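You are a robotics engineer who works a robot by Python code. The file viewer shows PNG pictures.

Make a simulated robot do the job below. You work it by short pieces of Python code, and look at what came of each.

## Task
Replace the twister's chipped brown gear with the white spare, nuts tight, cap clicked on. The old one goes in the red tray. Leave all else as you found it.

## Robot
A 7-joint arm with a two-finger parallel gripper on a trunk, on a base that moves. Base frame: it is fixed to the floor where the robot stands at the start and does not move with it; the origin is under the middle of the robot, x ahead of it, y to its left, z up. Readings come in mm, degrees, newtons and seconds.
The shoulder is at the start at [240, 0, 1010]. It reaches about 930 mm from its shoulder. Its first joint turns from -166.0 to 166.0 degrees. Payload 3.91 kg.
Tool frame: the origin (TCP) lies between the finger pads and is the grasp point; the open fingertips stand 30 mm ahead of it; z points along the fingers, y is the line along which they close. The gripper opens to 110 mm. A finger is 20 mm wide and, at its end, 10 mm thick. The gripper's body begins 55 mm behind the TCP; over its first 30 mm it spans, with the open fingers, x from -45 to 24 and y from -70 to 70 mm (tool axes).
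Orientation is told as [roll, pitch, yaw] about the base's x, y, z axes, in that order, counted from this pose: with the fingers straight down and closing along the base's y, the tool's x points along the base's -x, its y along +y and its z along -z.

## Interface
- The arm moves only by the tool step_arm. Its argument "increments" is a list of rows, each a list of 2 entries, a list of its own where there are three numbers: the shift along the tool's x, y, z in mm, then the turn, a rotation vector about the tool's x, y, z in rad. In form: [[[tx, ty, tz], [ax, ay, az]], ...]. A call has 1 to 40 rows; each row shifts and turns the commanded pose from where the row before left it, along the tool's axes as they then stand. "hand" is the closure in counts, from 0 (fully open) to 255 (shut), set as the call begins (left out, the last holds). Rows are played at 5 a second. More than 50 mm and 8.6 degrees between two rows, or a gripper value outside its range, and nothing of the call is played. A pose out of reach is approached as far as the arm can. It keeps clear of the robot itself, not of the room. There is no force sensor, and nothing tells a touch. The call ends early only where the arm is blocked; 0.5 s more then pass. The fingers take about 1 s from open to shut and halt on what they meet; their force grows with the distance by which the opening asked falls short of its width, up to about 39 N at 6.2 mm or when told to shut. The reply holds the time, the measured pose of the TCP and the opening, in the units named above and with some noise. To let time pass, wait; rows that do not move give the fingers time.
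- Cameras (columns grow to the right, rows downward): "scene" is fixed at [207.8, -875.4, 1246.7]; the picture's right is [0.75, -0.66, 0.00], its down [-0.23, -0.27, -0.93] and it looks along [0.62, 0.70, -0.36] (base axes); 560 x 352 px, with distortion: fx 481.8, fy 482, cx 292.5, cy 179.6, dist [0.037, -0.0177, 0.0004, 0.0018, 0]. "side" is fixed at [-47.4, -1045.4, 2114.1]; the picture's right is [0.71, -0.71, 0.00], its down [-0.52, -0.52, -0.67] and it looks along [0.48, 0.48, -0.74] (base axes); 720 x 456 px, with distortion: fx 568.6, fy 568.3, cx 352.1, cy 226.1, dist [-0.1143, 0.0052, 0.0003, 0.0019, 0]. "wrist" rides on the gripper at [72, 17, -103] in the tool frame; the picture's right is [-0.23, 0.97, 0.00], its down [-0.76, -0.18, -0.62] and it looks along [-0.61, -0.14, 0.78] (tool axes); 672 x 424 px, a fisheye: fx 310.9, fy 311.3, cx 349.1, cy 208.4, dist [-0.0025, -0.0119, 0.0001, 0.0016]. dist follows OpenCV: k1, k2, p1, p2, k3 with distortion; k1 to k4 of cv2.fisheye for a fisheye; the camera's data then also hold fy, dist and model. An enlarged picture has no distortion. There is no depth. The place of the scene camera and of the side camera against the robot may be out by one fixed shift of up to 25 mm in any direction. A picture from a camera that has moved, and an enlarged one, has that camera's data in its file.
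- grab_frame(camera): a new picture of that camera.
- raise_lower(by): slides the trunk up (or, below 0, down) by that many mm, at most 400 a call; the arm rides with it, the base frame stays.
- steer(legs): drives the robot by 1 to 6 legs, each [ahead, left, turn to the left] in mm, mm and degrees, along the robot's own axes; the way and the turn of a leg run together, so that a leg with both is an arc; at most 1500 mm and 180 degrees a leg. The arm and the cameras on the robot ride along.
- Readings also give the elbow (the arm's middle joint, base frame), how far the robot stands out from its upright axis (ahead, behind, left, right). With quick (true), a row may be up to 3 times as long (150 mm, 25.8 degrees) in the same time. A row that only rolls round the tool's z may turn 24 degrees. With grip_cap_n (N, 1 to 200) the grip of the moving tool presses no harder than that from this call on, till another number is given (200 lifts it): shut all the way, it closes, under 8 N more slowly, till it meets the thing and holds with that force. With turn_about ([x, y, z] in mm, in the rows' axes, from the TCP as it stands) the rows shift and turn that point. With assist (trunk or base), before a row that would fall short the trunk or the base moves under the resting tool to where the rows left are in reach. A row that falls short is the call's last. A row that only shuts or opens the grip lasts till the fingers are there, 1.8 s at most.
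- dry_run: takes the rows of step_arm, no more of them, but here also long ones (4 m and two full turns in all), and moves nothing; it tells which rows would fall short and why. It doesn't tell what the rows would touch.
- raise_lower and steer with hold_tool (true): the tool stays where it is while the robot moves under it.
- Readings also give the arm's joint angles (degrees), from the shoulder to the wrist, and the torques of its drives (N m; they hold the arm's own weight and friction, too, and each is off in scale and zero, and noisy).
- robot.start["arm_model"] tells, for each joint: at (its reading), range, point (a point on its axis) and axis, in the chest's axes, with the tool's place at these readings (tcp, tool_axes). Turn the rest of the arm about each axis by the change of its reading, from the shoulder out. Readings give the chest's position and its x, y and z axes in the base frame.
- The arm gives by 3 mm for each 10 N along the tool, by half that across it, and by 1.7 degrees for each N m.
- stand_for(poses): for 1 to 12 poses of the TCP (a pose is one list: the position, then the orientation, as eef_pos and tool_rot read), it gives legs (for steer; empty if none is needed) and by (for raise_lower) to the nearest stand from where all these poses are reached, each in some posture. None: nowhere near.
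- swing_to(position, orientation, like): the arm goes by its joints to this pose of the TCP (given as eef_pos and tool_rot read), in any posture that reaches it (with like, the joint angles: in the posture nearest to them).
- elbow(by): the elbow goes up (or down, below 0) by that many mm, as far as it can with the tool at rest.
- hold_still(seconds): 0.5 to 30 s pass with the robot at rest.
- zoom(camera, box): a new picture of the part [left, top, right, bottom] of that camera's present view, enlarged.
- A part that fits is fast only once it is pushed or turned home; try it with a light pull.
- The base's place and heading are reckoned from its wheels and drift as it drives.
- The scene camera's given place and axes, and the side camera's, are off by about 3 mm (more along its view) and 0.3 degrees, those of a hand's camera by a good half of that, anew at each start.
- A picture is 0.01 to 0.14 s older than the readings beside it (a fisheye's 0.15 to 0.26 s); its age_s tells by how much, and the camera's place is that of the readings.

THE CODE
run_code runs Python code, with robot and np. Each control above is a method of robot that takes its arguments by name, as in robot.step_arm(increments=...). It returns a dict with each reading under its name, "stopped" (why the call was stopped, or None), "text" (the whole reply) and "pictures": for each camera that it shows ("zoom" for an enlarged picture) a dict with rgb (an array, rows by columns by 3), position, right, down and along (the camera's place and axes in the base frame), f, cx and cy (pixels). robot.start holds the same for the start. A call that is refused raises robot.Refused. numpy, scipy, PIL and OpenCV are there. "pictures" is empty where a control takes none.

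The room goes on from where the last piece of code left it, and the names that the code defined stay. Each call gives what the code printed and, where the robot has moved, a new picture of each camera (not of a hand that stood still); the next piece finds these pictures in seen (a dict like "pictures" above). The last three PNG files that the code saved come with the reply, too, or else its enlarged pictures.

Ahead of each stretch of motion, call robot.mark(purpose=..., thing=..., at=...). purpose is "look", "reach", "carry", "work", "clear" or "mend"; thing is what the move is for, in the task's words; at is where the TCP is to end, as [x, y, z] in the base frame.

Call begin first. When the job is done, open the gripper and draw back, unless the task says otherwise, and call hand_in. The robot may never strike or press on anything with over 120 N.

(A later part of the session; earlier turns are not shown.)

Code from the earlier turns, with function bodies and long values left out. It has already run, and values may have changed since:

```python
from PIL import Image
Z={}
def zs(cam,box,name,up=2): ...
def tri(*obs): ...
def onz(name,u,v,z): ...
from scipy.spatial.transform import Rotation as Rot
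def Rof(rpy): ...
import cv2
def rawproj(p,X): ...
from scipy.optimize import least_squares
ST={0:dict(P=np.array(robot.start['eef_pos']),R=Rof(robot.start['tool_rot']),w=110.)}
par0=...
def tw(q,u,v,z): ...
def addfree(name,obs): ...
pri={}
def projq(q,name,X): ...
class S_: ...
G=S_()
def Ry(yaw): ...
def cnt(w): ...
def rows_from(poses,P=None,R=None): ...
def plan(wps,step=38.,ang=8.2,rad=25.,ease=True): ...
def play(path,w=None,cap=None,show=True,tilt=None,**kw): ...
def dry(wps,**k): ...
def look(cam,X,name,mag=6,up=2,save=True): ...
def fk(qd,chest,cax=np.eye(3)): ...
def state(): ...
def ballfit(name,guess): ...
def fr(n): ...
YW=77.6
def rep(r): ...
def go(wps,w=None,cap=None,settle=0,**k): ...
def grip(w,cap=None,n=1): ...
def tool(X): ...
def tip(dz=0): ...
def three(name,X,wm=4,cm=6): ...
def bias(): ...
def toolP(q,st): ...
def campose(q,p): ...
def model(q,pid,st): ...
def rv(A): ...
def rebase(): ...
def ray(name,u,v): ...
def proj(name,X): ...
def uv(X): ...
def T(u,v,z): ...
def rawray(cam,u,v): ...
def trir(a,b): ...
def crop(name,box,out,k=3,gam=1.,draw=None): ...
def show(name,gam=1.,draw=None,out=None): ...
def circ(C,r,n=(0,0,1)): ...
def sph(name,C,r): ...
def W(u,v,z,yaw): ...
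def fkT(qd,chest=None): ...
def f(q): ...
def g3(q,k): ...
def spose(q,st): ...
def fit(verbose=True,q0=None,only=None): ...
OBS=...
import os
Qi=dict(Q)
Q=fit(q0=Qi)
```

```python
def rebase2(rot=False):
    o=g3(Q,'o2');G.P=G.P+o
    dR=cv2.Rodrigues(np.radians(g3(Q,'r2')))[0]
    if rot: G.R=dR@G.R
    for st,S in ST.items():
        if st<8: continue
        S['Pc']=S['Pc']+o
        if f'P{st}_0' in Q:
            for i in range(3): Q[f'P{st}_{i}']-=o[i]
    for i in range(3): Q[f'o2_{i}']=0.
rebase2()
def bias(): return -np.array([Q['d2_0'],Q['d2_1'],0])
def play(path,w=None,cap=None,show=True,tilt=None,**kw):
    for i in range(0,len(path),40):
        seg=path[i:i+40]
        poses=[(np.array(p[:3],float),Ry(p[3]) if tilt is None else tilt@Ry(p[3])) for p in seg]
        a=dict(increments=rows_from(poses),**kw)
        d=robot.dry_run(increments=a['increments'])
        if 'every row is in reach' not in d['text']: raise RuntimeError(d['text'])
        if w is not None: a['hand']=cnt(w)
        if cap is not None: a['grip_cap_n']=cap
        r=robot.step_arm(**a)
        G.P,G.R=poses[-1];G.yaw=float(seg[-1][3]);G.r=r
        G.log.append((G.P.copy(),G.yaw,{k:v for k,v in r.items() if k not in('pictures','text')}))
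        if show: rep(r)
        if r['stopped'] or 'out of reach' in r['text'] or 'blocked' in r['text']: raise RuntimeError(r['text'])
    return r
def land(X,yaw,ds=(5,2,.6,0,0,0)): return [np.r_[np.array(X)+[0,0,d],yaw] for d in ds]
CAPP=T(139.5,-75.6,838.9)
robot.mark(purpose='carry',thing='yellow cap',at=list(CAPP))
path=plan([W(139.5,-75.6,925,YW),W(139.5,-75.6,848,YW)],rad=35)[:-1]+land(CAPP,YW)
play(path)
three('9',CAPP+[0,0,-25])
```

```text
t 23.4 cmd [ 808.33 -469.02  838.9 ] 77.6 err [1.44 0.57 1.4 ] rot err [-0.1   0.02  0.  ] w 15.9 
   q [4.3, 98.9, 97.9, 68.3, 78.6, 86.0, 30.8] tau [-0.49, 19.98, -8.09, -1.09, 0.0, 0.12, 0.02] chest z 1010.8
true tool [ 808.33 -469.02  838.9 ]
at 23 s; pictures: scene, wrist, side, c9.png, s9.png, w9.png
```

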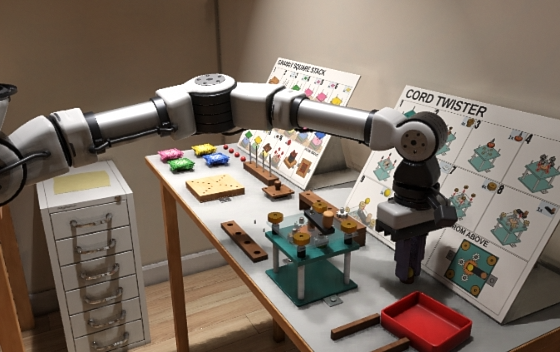

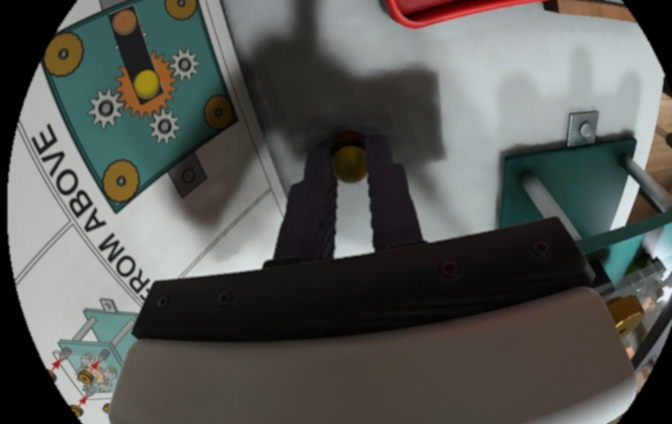

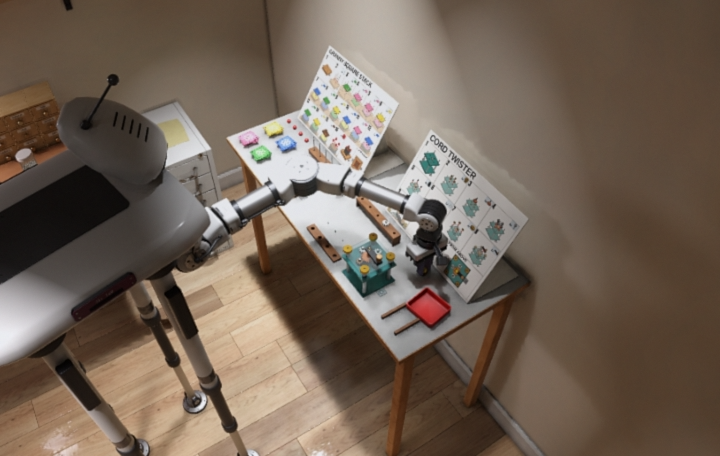

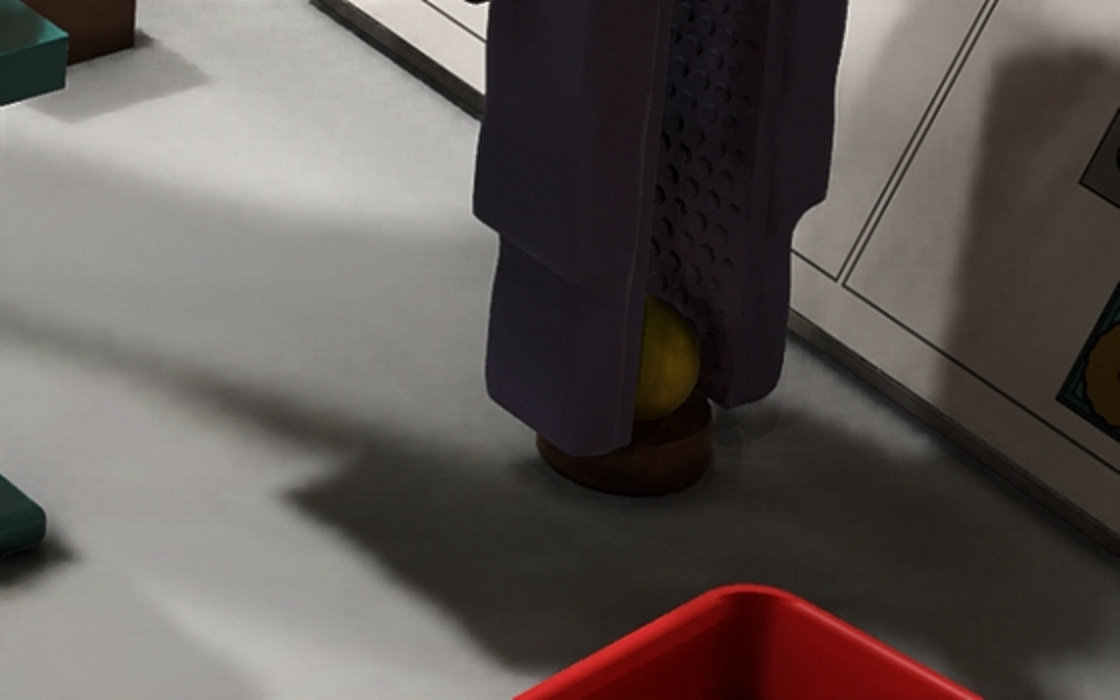

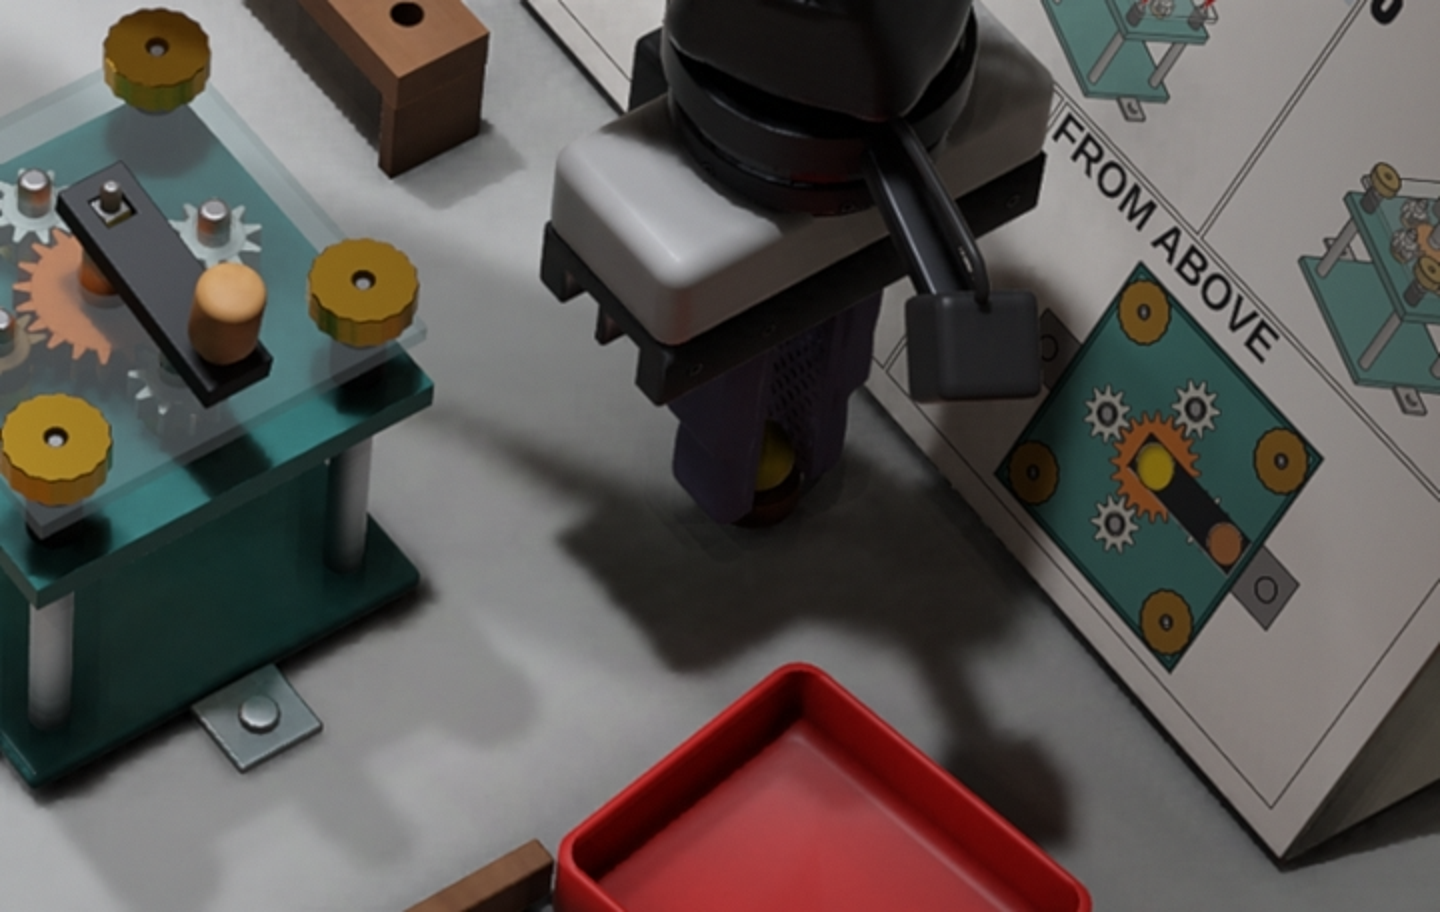

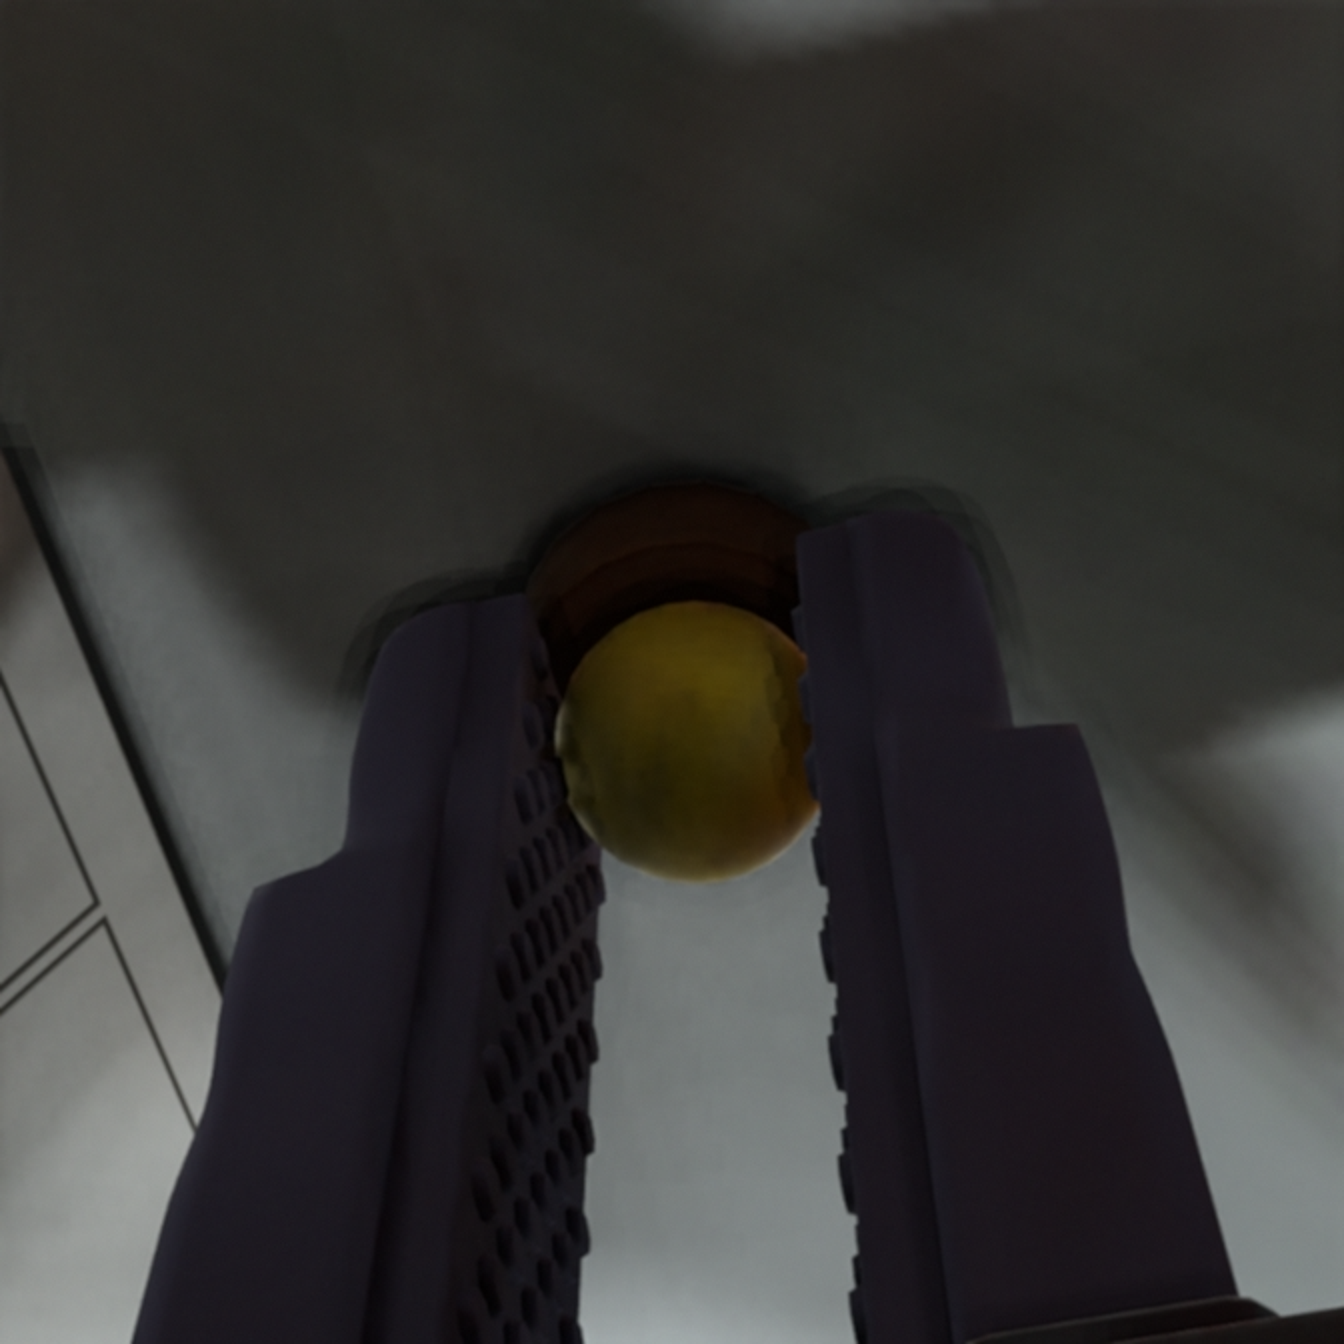

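```python
for n,pid,ob in [('c9','tip:1:1',(631,444)),('c9','tip:1:-1',(727,408)),('s9','tip:1:1',(751,513)),('c8','tip:1:1',(625,379)),('c8','tip:1:-1',(733,352))]:
    print(n,pid,proj(n,model(Q,pid,Z[n]['st'])),ob)
B,e=tri(('w9',694,740),('c9',637,357));print('ball',B,e,tool(B),fr('puck'))
crop('c9',[460,260,820,520],'kk',3,.5,[(sph('c9',B,9),(0,255,0)),(circ(fr('puck'),11.5),(255,255,0))])
```

```text
c9 tip:1:1 [625.37 443.29] (631, 444)
c9 tip:1:-1 [724.48 409.48] (727, 408)
s9 tip:1:1 [747.51 510.09] (751, 513)
c8 tip:1:1 [624.   378.86] (625, 379)
c8 tip:1:-1 [733.14 351.79] (733, 352)
ball [ 808.24 -469.62  815.17] [0.3, 0.3] [ 0.58 -0.09 23.73] [ 808.43 -468.96  807.55]
at 23 s; pictures: kk.png
```

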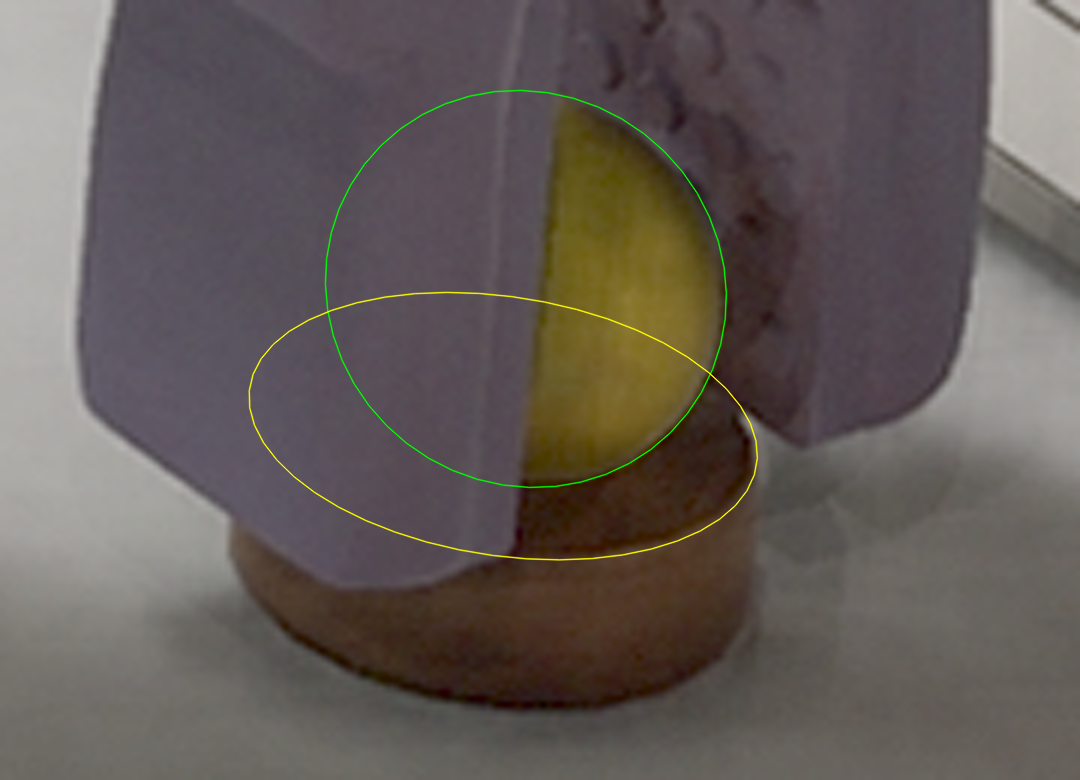

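```python
cs=[uv(onz('w8',*a)) for a in [(572,665,918.3),(725,630,918.3),(700,1071,921.9),(572,1091,921.9)]]
print(np.array(cs))
a=(cs[0]+cs[1])/2;b=(cs[2]+cs[3])/2
cy=np.degrees(np.arctan2(a[0]-b[0],b[1]-a[1]));print('crank yaw',cy)
CAPP=CAPP-[0,0,.8]
play(land(CAPP,YW,(0,0)))
robot.mark(purpose='clear',thing='yellow cap',at=list(T(139.5,-75.6,960)))
grip(30)
look('scene',CAPP-[0,0,25],'c9b');look('wrist',CAPP-[0,0,25],'w9b',mag=4)
```

```text
[[ 11.44 -54.03 918.3 ]
 [ -5.56 -54.23 918.3 ]
 [ -9.49   9.91 921.9 ]
 [  8.32   9.53 921.9 ]]
crank yaw 3.1616381527050486
t 23.9 cmd [ 808.33 -469.02  838.1 ] 77.6 err [ 1.24 -0.43 -0.6 ] rot err [-0.1   0.02  0.  ] w 15.9 
   q [4.3, 98.9, 97.9, 68.3, 78.7, 86.0, 30.8] tau [-0.51, 19.59, -8.02, -0.98, 0.03, 0.08, 0.01] chest z 1010.8
t 24.7 cmd [ 808.33 -469.02  838.1 ] 77.6 err [ 1.24 -0.43 -0.5 ] rot err [-0.1   0.02  0.  ] w 30.1 
   q [4.3, 98.9, 97.9, 68.3, 78.7, 86.0, 30.8] tau [-0.47, 19.76, -8.05, -1.11, 0.04, 0.1, 0.03] chest z 1010.8
at 25 s; pictures: scene, wrist, side, c9b.png, w9b.png
```

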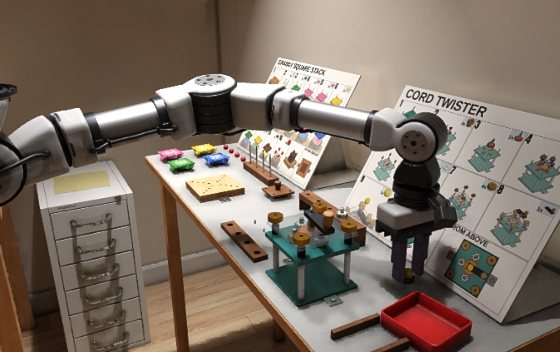

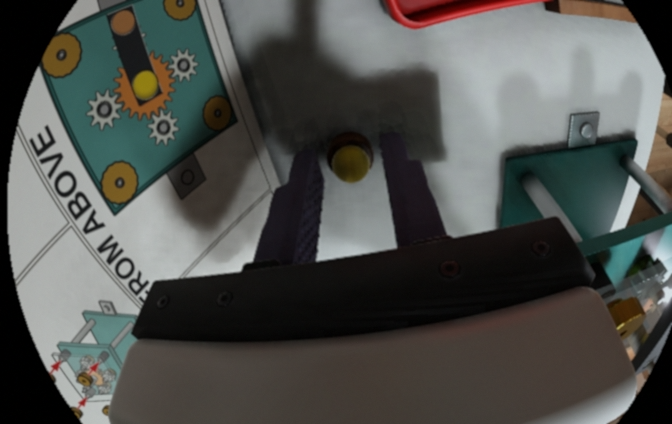

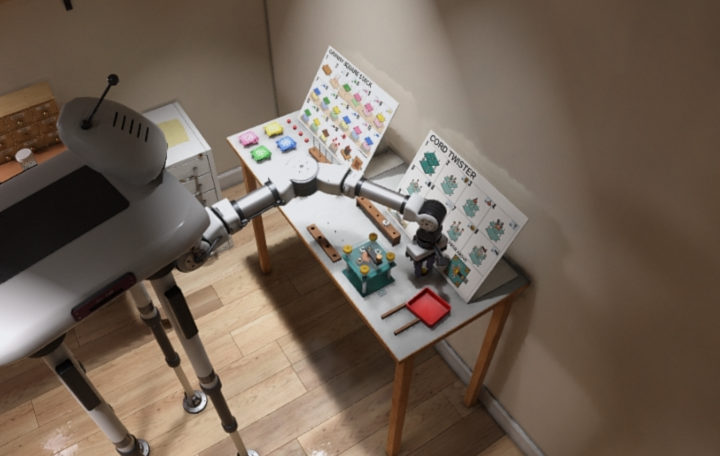

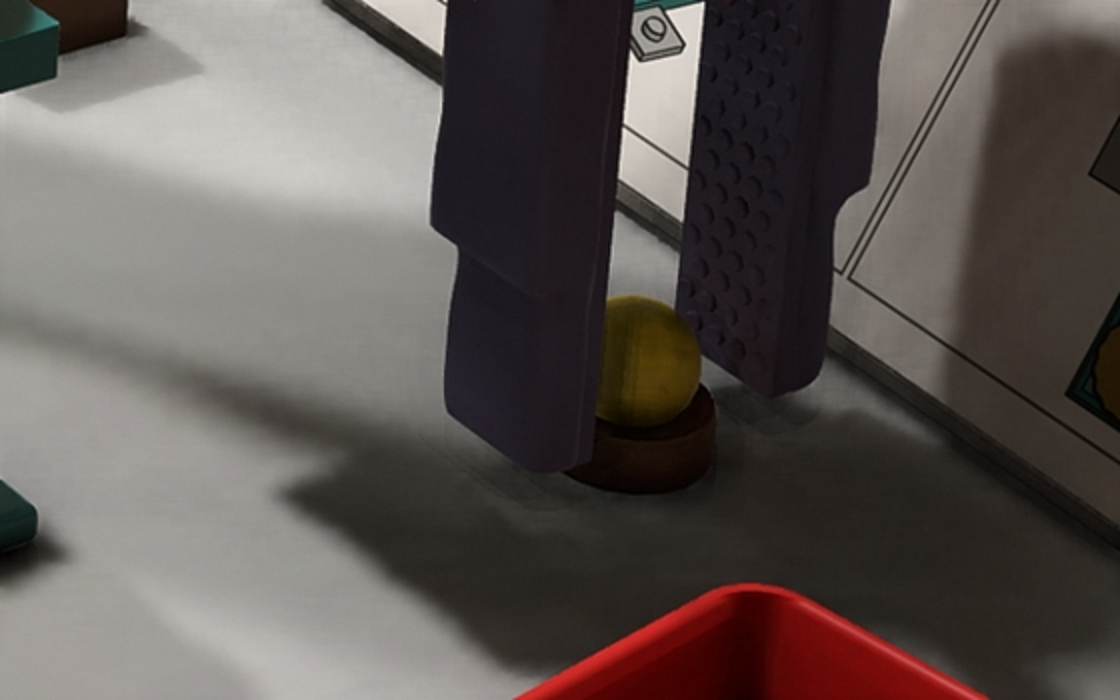

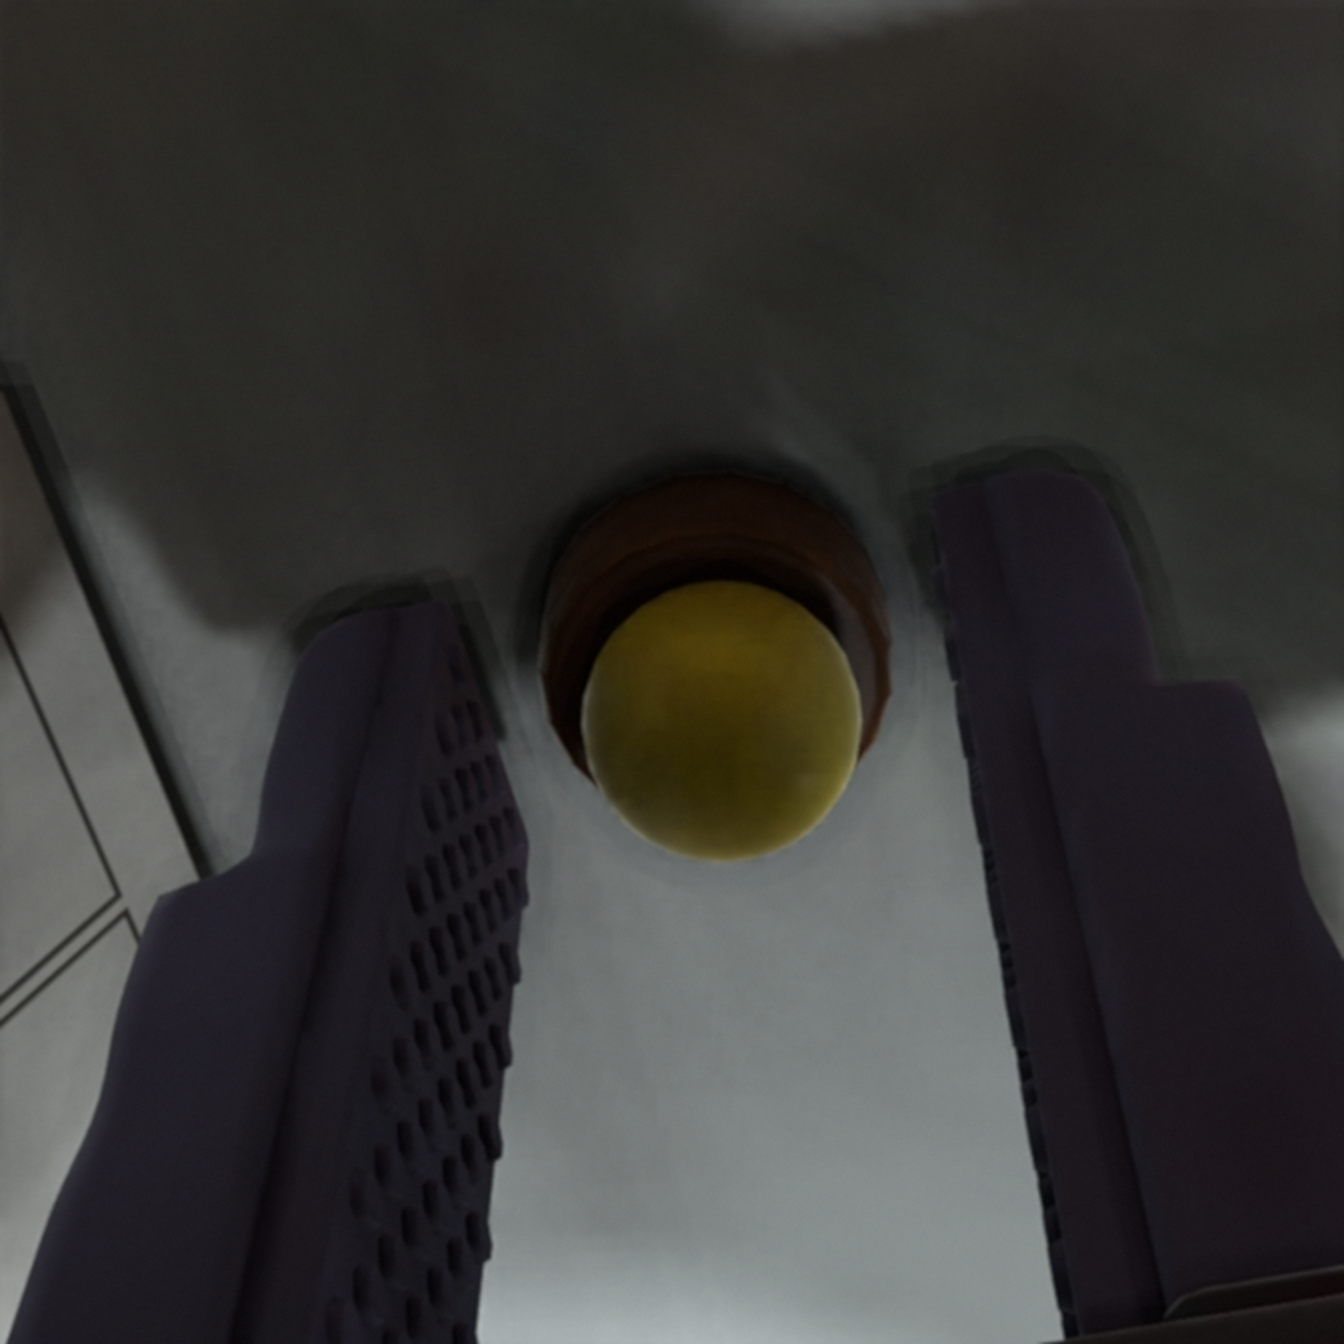

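```python
YC=YW+3.1
CRG=T(.6,-12,944.8)
robot.mark(purpose='reach',thing='crank',at=list(CRG))
path=plan([W(139.5,-75.6,985,YW),W(.6,-12,985,YC),W(.6,-12,950,YC)],rad=32)[:-1]+land(CRG,YC,(2,.5,0,0,0))
play(path)
three('10',CRG-[0,0,25])
```

```text
t 28.0 cmd [ 686.31 -377.1   944.8 ] 80.7 err [ 0.36  0.35 -1.1 ] rot err [ 0.03  0.2  -0.1 ] w 30.1 
   q [-15.9, 108.2, 83.6, 103.5, 70.7, 91.7, 10.3] tau [-0.52, 14.12, -8.7, -2.08, 0.01, 0.11, 0.04] chest z 1010.4
true tool [ 686.31 -377.1   944.8 ]
at 28 s; pictures: scene, wrist, side, c10.png, s10.png, w10.png
```

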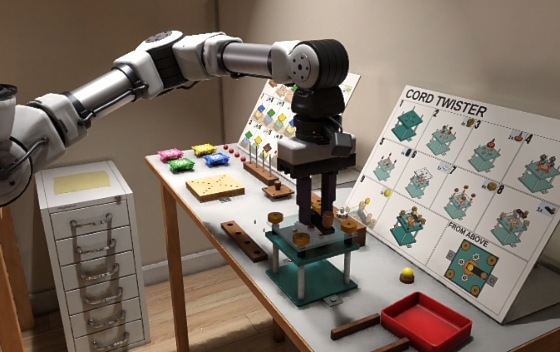

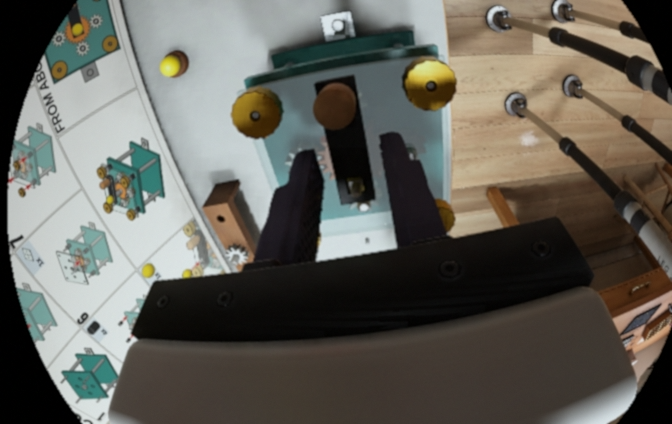

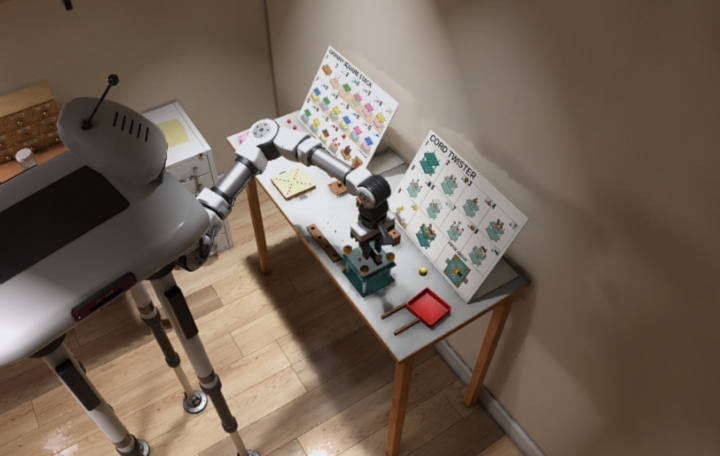

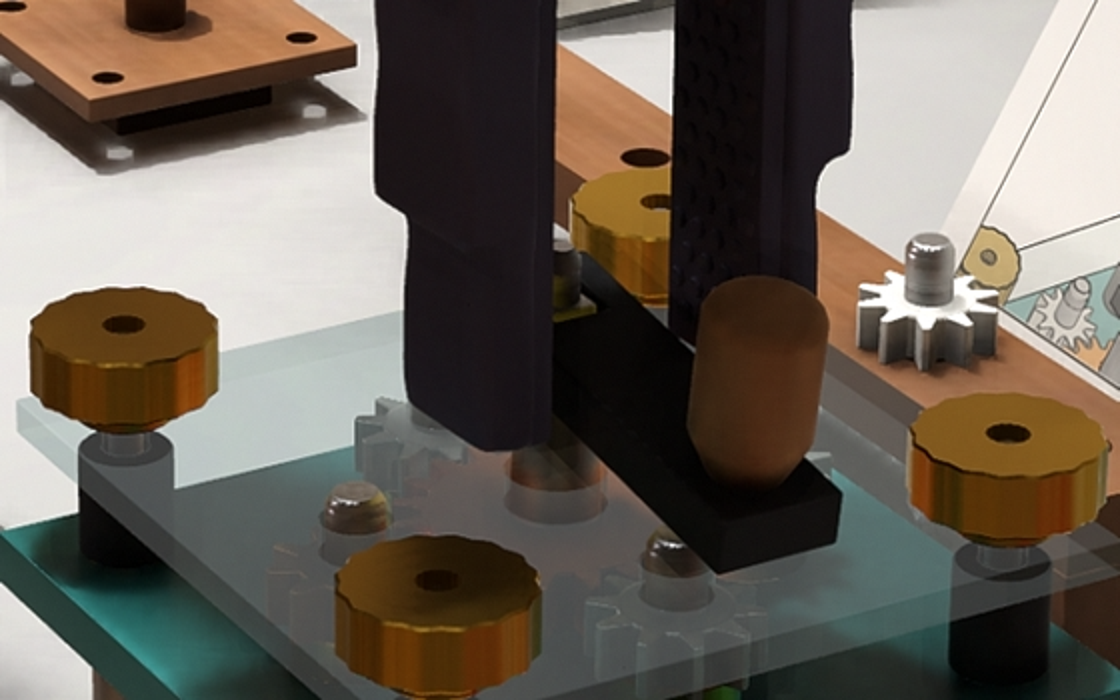

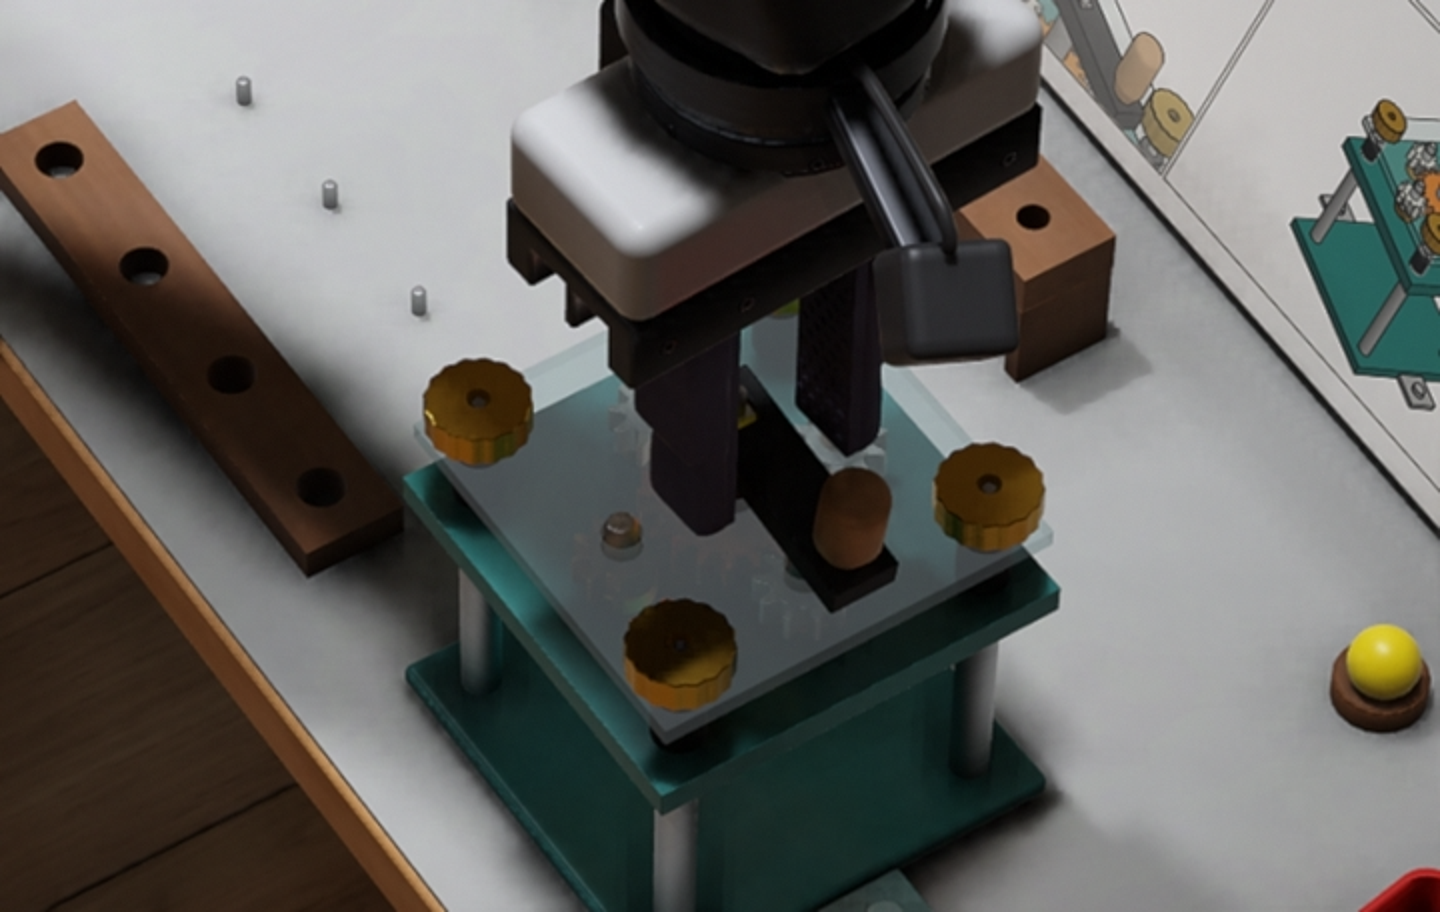

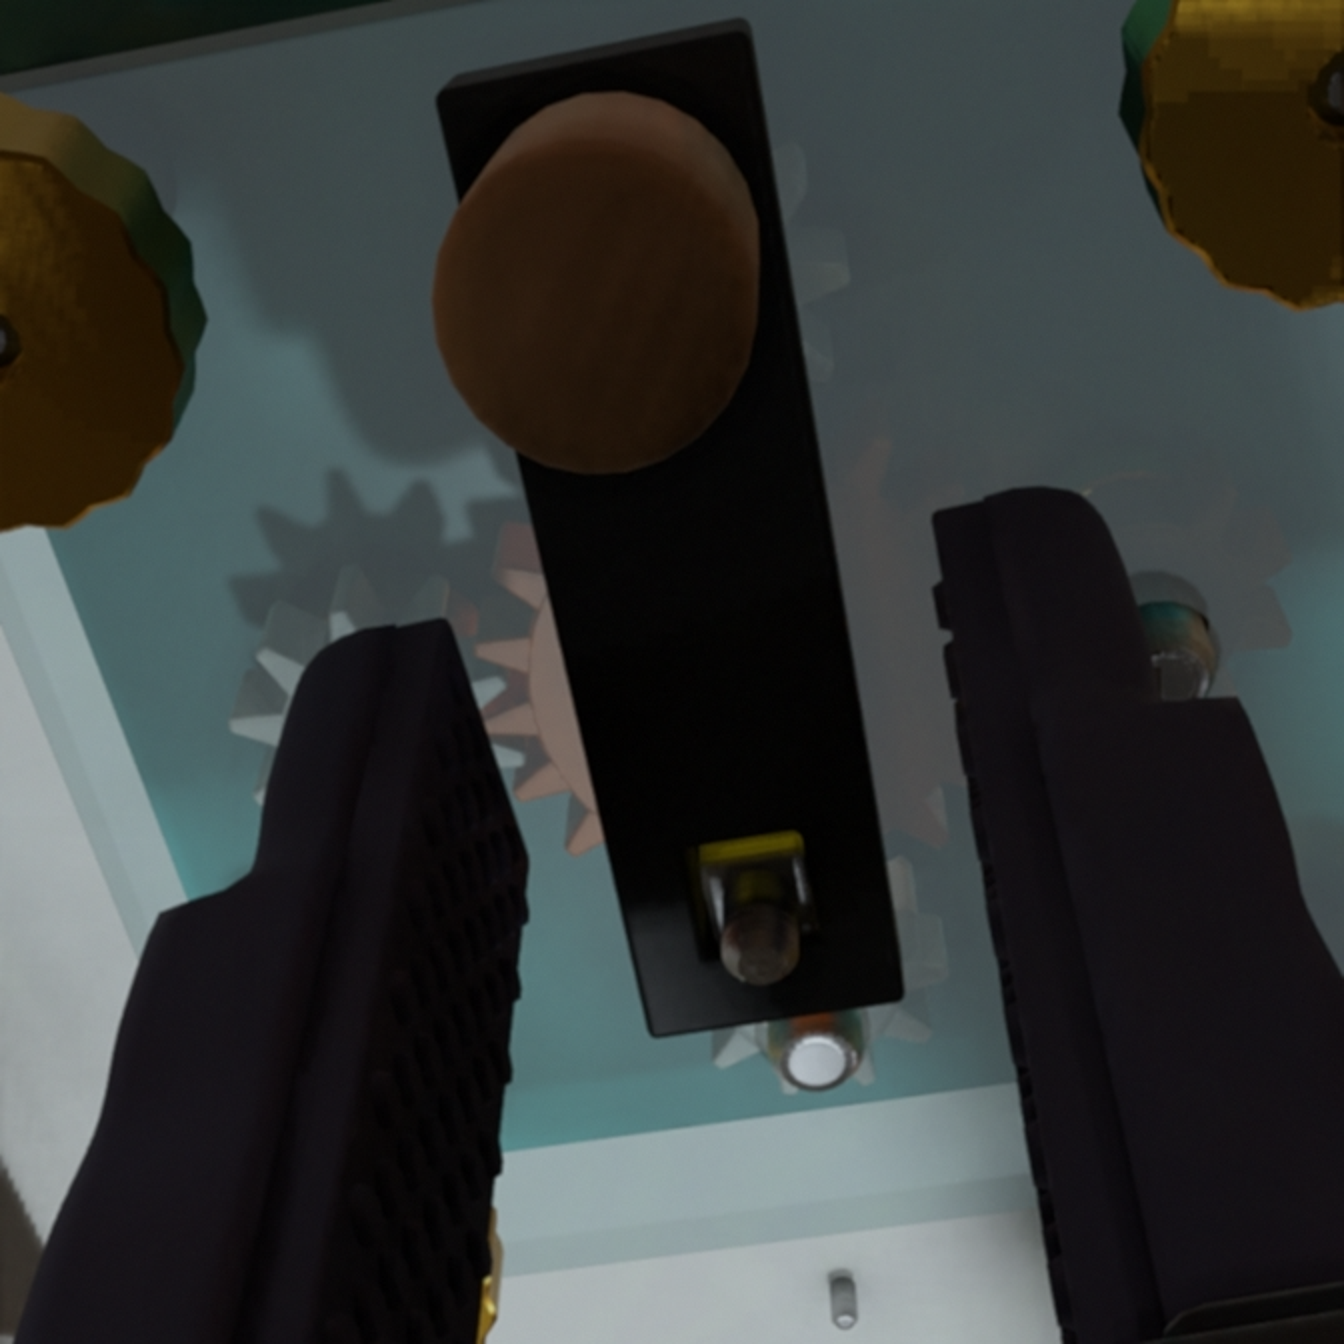

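```python
for pid,ob in [('gear:L',(816,1060)),('free:pintop',(760,953)),('free:pin3',(845,1320))]: print(pid,proj('w10',model(Q,pid,G.n)),ob)
print(proj('c10',model(Q,'tip:1:1',G.n)),(550,443),proj('s10',model(Q,'tip:1:1',G.n)),(735,525),proj('s10',model(Q,'tip:1:-1',G.n)),(848,457))
print(np.array([tool(onz('w10',*a)) for a in [(436,97,918.3),(751,26,918.3),(904,1000,921.9),(651,1038,921.9)]]))
def panel(name,X,mm=70,gam=.7,cams=('scene','side','wrist'),draw=None,px=640,new=True):
    """one picture: the three cameras' views of a patch about mm wide round X"""
    if new: state()
    ims=[]
    for cam in cams:
        n=cam[0] if cam!='scene' else 'c'
        n+=name
        if cam=='wrist':
            dist=np.linalg.norm(np.array(X)-ST[G.n]['C']);mag=min(6,672/(311*mm*1.25/dist))
        else: mag=6
        look(cam,X,n+'_',mag=mag,up=1,save=False)
        p=Z[n+'_'];C,M=campose(Q,p);half=mm/2*p['f']/((np.array(X)-C)@M[:,2])
        c=proj(n+'_',X);k=px/(2*half)
        A=np.array([[k,0,(px-1)/2-k*c[0]],[0,k,(px-1)/2-k*c[1]]])
        im=cv2.warpAffine(p['rgb'],A,(px,px),flags=cv2.INTER_CUBIC)
        q=dict(p);q.update(rgb=im,f=p['f']*k,cx=k*p['cx']+A[0,2],cy=k*p['cy']+A[1,2],up=1,sig=k);Z[n]=q
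        ims.append(n)
    G.pan=ims;repanel(draw,gam)
def repanel(draw=None,gam=.7,names=None,out='panel'):
    ims=[]
    for n in names or G.pan:
        im=(255*(Z[n]['rgb']/255.)**gam).astype(np.uint8)
        for pts,col in (draw or []):
            pp=proj(n,np.array(pts,float).reshape(-1,3))
            if len(pp)==1: cv2.drawMarker(im,tuple(int(round(x)) for x in pp[0]),col,cv2.MARKER_CROSS,12,1)
            else: cv2.polylines(im,[np.round(pp*16).astype(np.int32)],False,col,1,cv2.LINE_AA,4)
        ims.append(im)
    Image.fromarray(np.hstack(ims)).save(out+'.png')
robot.mark(purpose='carry',thing='crank',at=list(T(143,-2,830)))
grip(0,cap=25)
go([(*(CRG+[0,0,24]),YC)],step=8,settle=2)
panel('11',T(0,-15,930),mm=85)
```

```text
gear:L [ 811.64 1055.98] (816, 1060)
free:pintop [757.92 959.05] (760, 953)
free:pin3 [ 843.08 1315.53] (845, 1320)
[548.02 438.29] (550, 443) [732.46 520.94] (735, 525) [845.19 456.91] (848, 457)
[[ 41.51  -6.5   26.57]
 [ 41.21  11.05  26.61]
 [-22.46   8.1   22.87]
 [-21.77  -9.87  22.83]]
t 29.2 cmd [ 686.31 -377.1   944.8 ] 80.7 err [ 0.36  0.35 -1.  ] rot err [ 0.03  0.2  -0.1 ] w 17.0 
   q [-15.9, 108.2, 83.6, 103.5, 70.7, 91.7, 10.4] tau [-0.45, 14.31, -8.72, -2.04, 0.02, 0.07, 0.03] chest z 1010.4
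t 30.9 cmd [ 686.31 -377.1   968.8 ] 80.7 err [-0.04  0.45  0.9 ] rot err [ 0.03  0.2  -0.1 ] w 17.0 
   q [-15.8, 109.9, 81.5, 101.8, 68.7, 93.7, 11.0] tau [-0.56, 14.16, -8.53, -2.39, 0.05, 0.06, 0.02] chest z 1010.4
at 31 s; pictures: scene, wrist, side, panel.png
```

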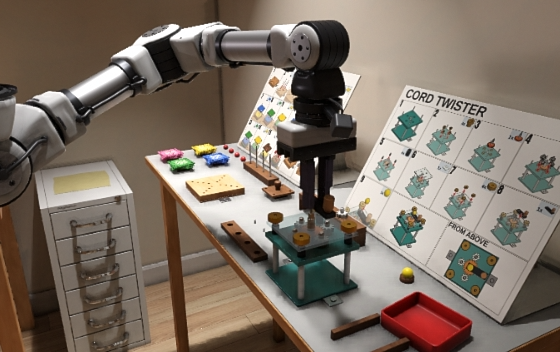

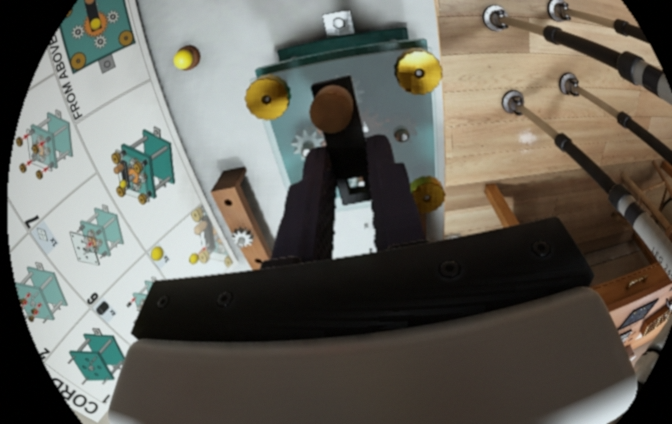

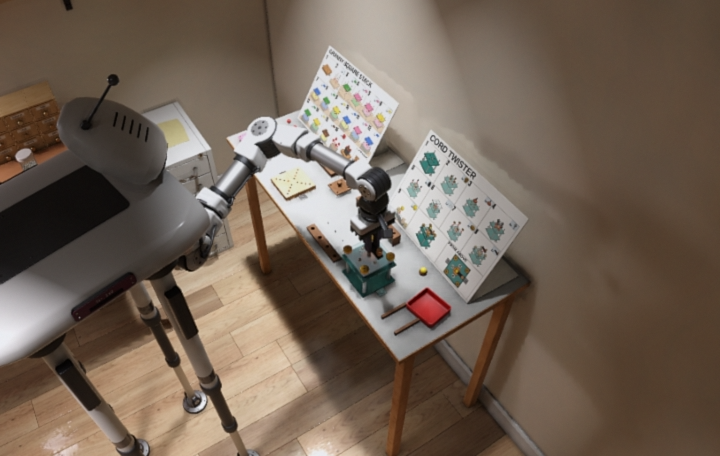

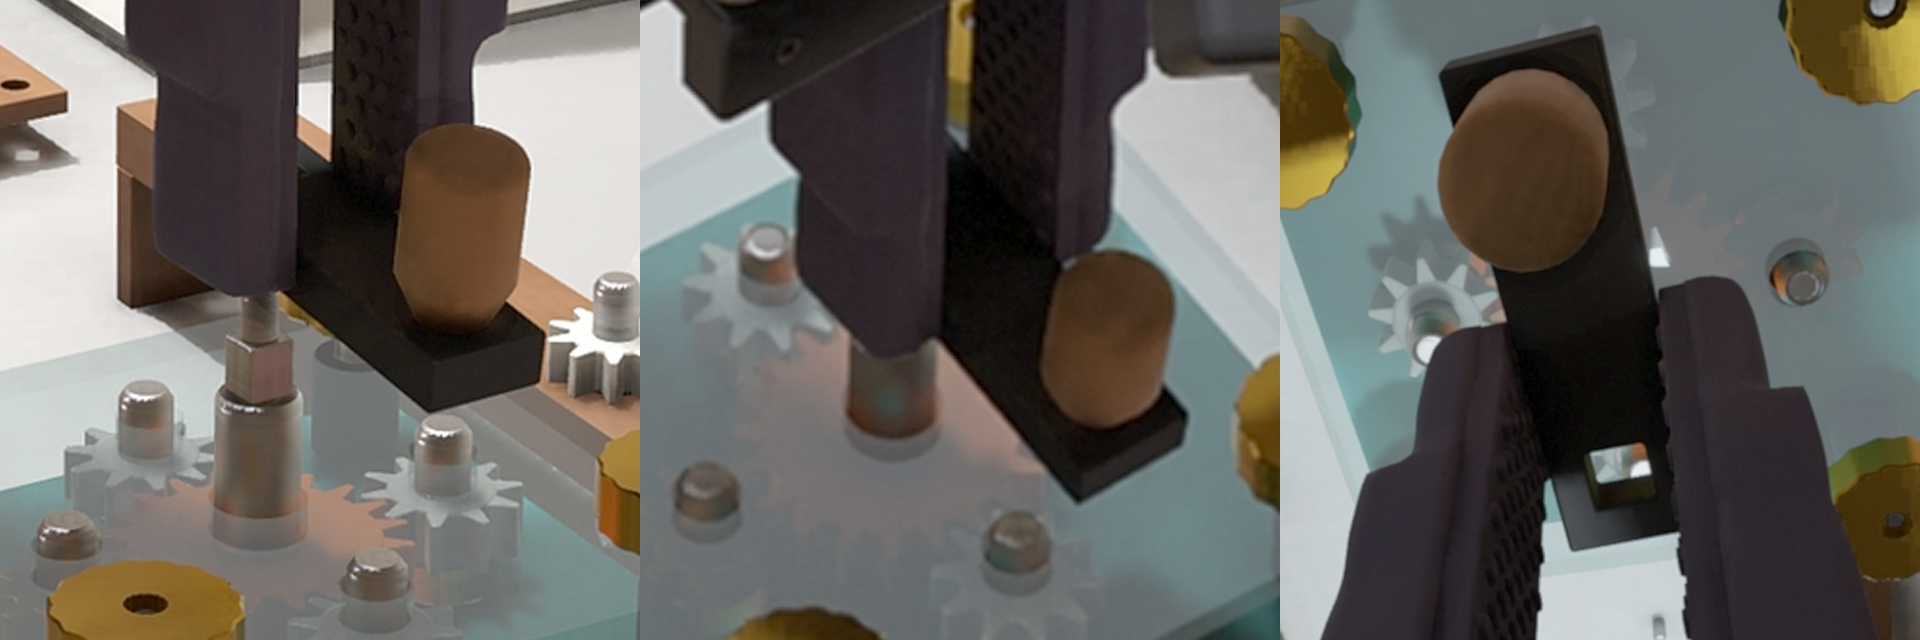

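```python
for o in [[('c11',431,365),('s11',442,467),('w11',323,38)],[('c11',544,340),('s11',547,412),('w11',159,77)],[('c11',430,411),('s11',441,504)]]:
    X,e=tri(*o);print(tool(X),e)
for z in (22,23,24): print(z,tool(onz('w11',292,550,G.P[2]-z)))
for pid in ['gear:L','gear:F','gear:N','gear:R']: print(pid,[proj(n,model(Q,pid,G.n)) for n in G.pan])
```

```text
[39.57  8.93 28.56] [0.5, 0.9, 0.5]
[39.23 -9.07 29.83] [0.3, 0.5, 0.3]
[39.01  8.32 35.87] [0.2, 0.2]
22 [-21.34  -8.67  21.91]
23 [-22.1   -8.87  22.91]
24 [-22.86  -9.07  23.9 ]
gear:L [array([149.07, 389.21]), array([130.33, 240.7 ]), array([362.51, 474.38])]
gear:F [array([443.76, 425.12]), array([435.73, 291.31]), array([152.07, 350.17])]
gear:N [array([ 66.68, 518.73]), array([ 66.58, 476.95]), array([523.56, 290.43])]
gear:R [array([375.42, 558.45]), array([377.24, 529.43]), array([300.66, 133.85])]
at 31 s; pictures: none, as the robot has not moved
```

```python
def play(path,w=None,cap=None,show=True,**kw):
    for i in range(0,len(path),40):
        seg=path[i:i+40]
        poses=[(np.array(p[:3],float),Ry(p[3])@Rot.from_rotvec(np.radians([p[5] if len(p)>5 else 0,p[4] if len(p)>4 else 0,0])).as_matrix()) for p in seg]
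        a=dict(increments=rows_from(poses),**kw)
        d=robot.dry_run(increments=a['increments'])
        if 'every row is in reach' not in d['text']: raise RuntimeError(d['text'])
        if w is not None: a['hand']=cnt(w)
        if cap is not None: a['grip_cap_n']=cap
        r=robot.step_arm(**a)
        G.P,G.R=poses[-1];G.yaw=float(seg[-1][3]);G.r=r;G.last=np.array(seg[-1])
        G.log.append((G.P.copy(),G.yaw,{k:v for k,v in r.items() if k not in('pictures','text')}))
        if show: rep(r)
        if r['stopped'] or 'out of reach' in r['text'] or 'blocked' in r['text']: raise RuntimeError(r['text'])
    return r
def grip(w,cap=None,n=1): return play([G.last]*n,w=w,cap=cap)
def tilted(path,a0,a1,i0=0,i1=None):
    i1=len(path)-1 if i1 is None else i1
    return [np.r_[p[:4],np.interp(i,[i0,i1],[a0,a1])] for i,p in enumerate(path)]
CRP=T(142,0,831.4)
path=plan([W(20,-10,973,YC),W(142,0,965,YC),W(142,0,840,YC)],rad=40)[:-1]+land(CRP,YC,(4,1.5,.4,0,0))
play(tilted(path,0,6.1,2,7))
panel('12',T(142,-15,808),mm=85)
```

```text
t 33.8 cmd [ 826.99 -395.72  831.4 ] 80.7 err [-0.02 -0.33 -0.2 ] rot err [-0.16  0.23 -0.22] w 17.0 
   q [-10.0, 95.4, 92.8, 79.1, 80.7, 82.9, 30.7] tau [-1.04, 17.8, -8.81, -0.6, -0.01, -0.02, 0.05] chest z 1010.4
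at 34 s; pictures: scene, wrist, side, panel.png
```

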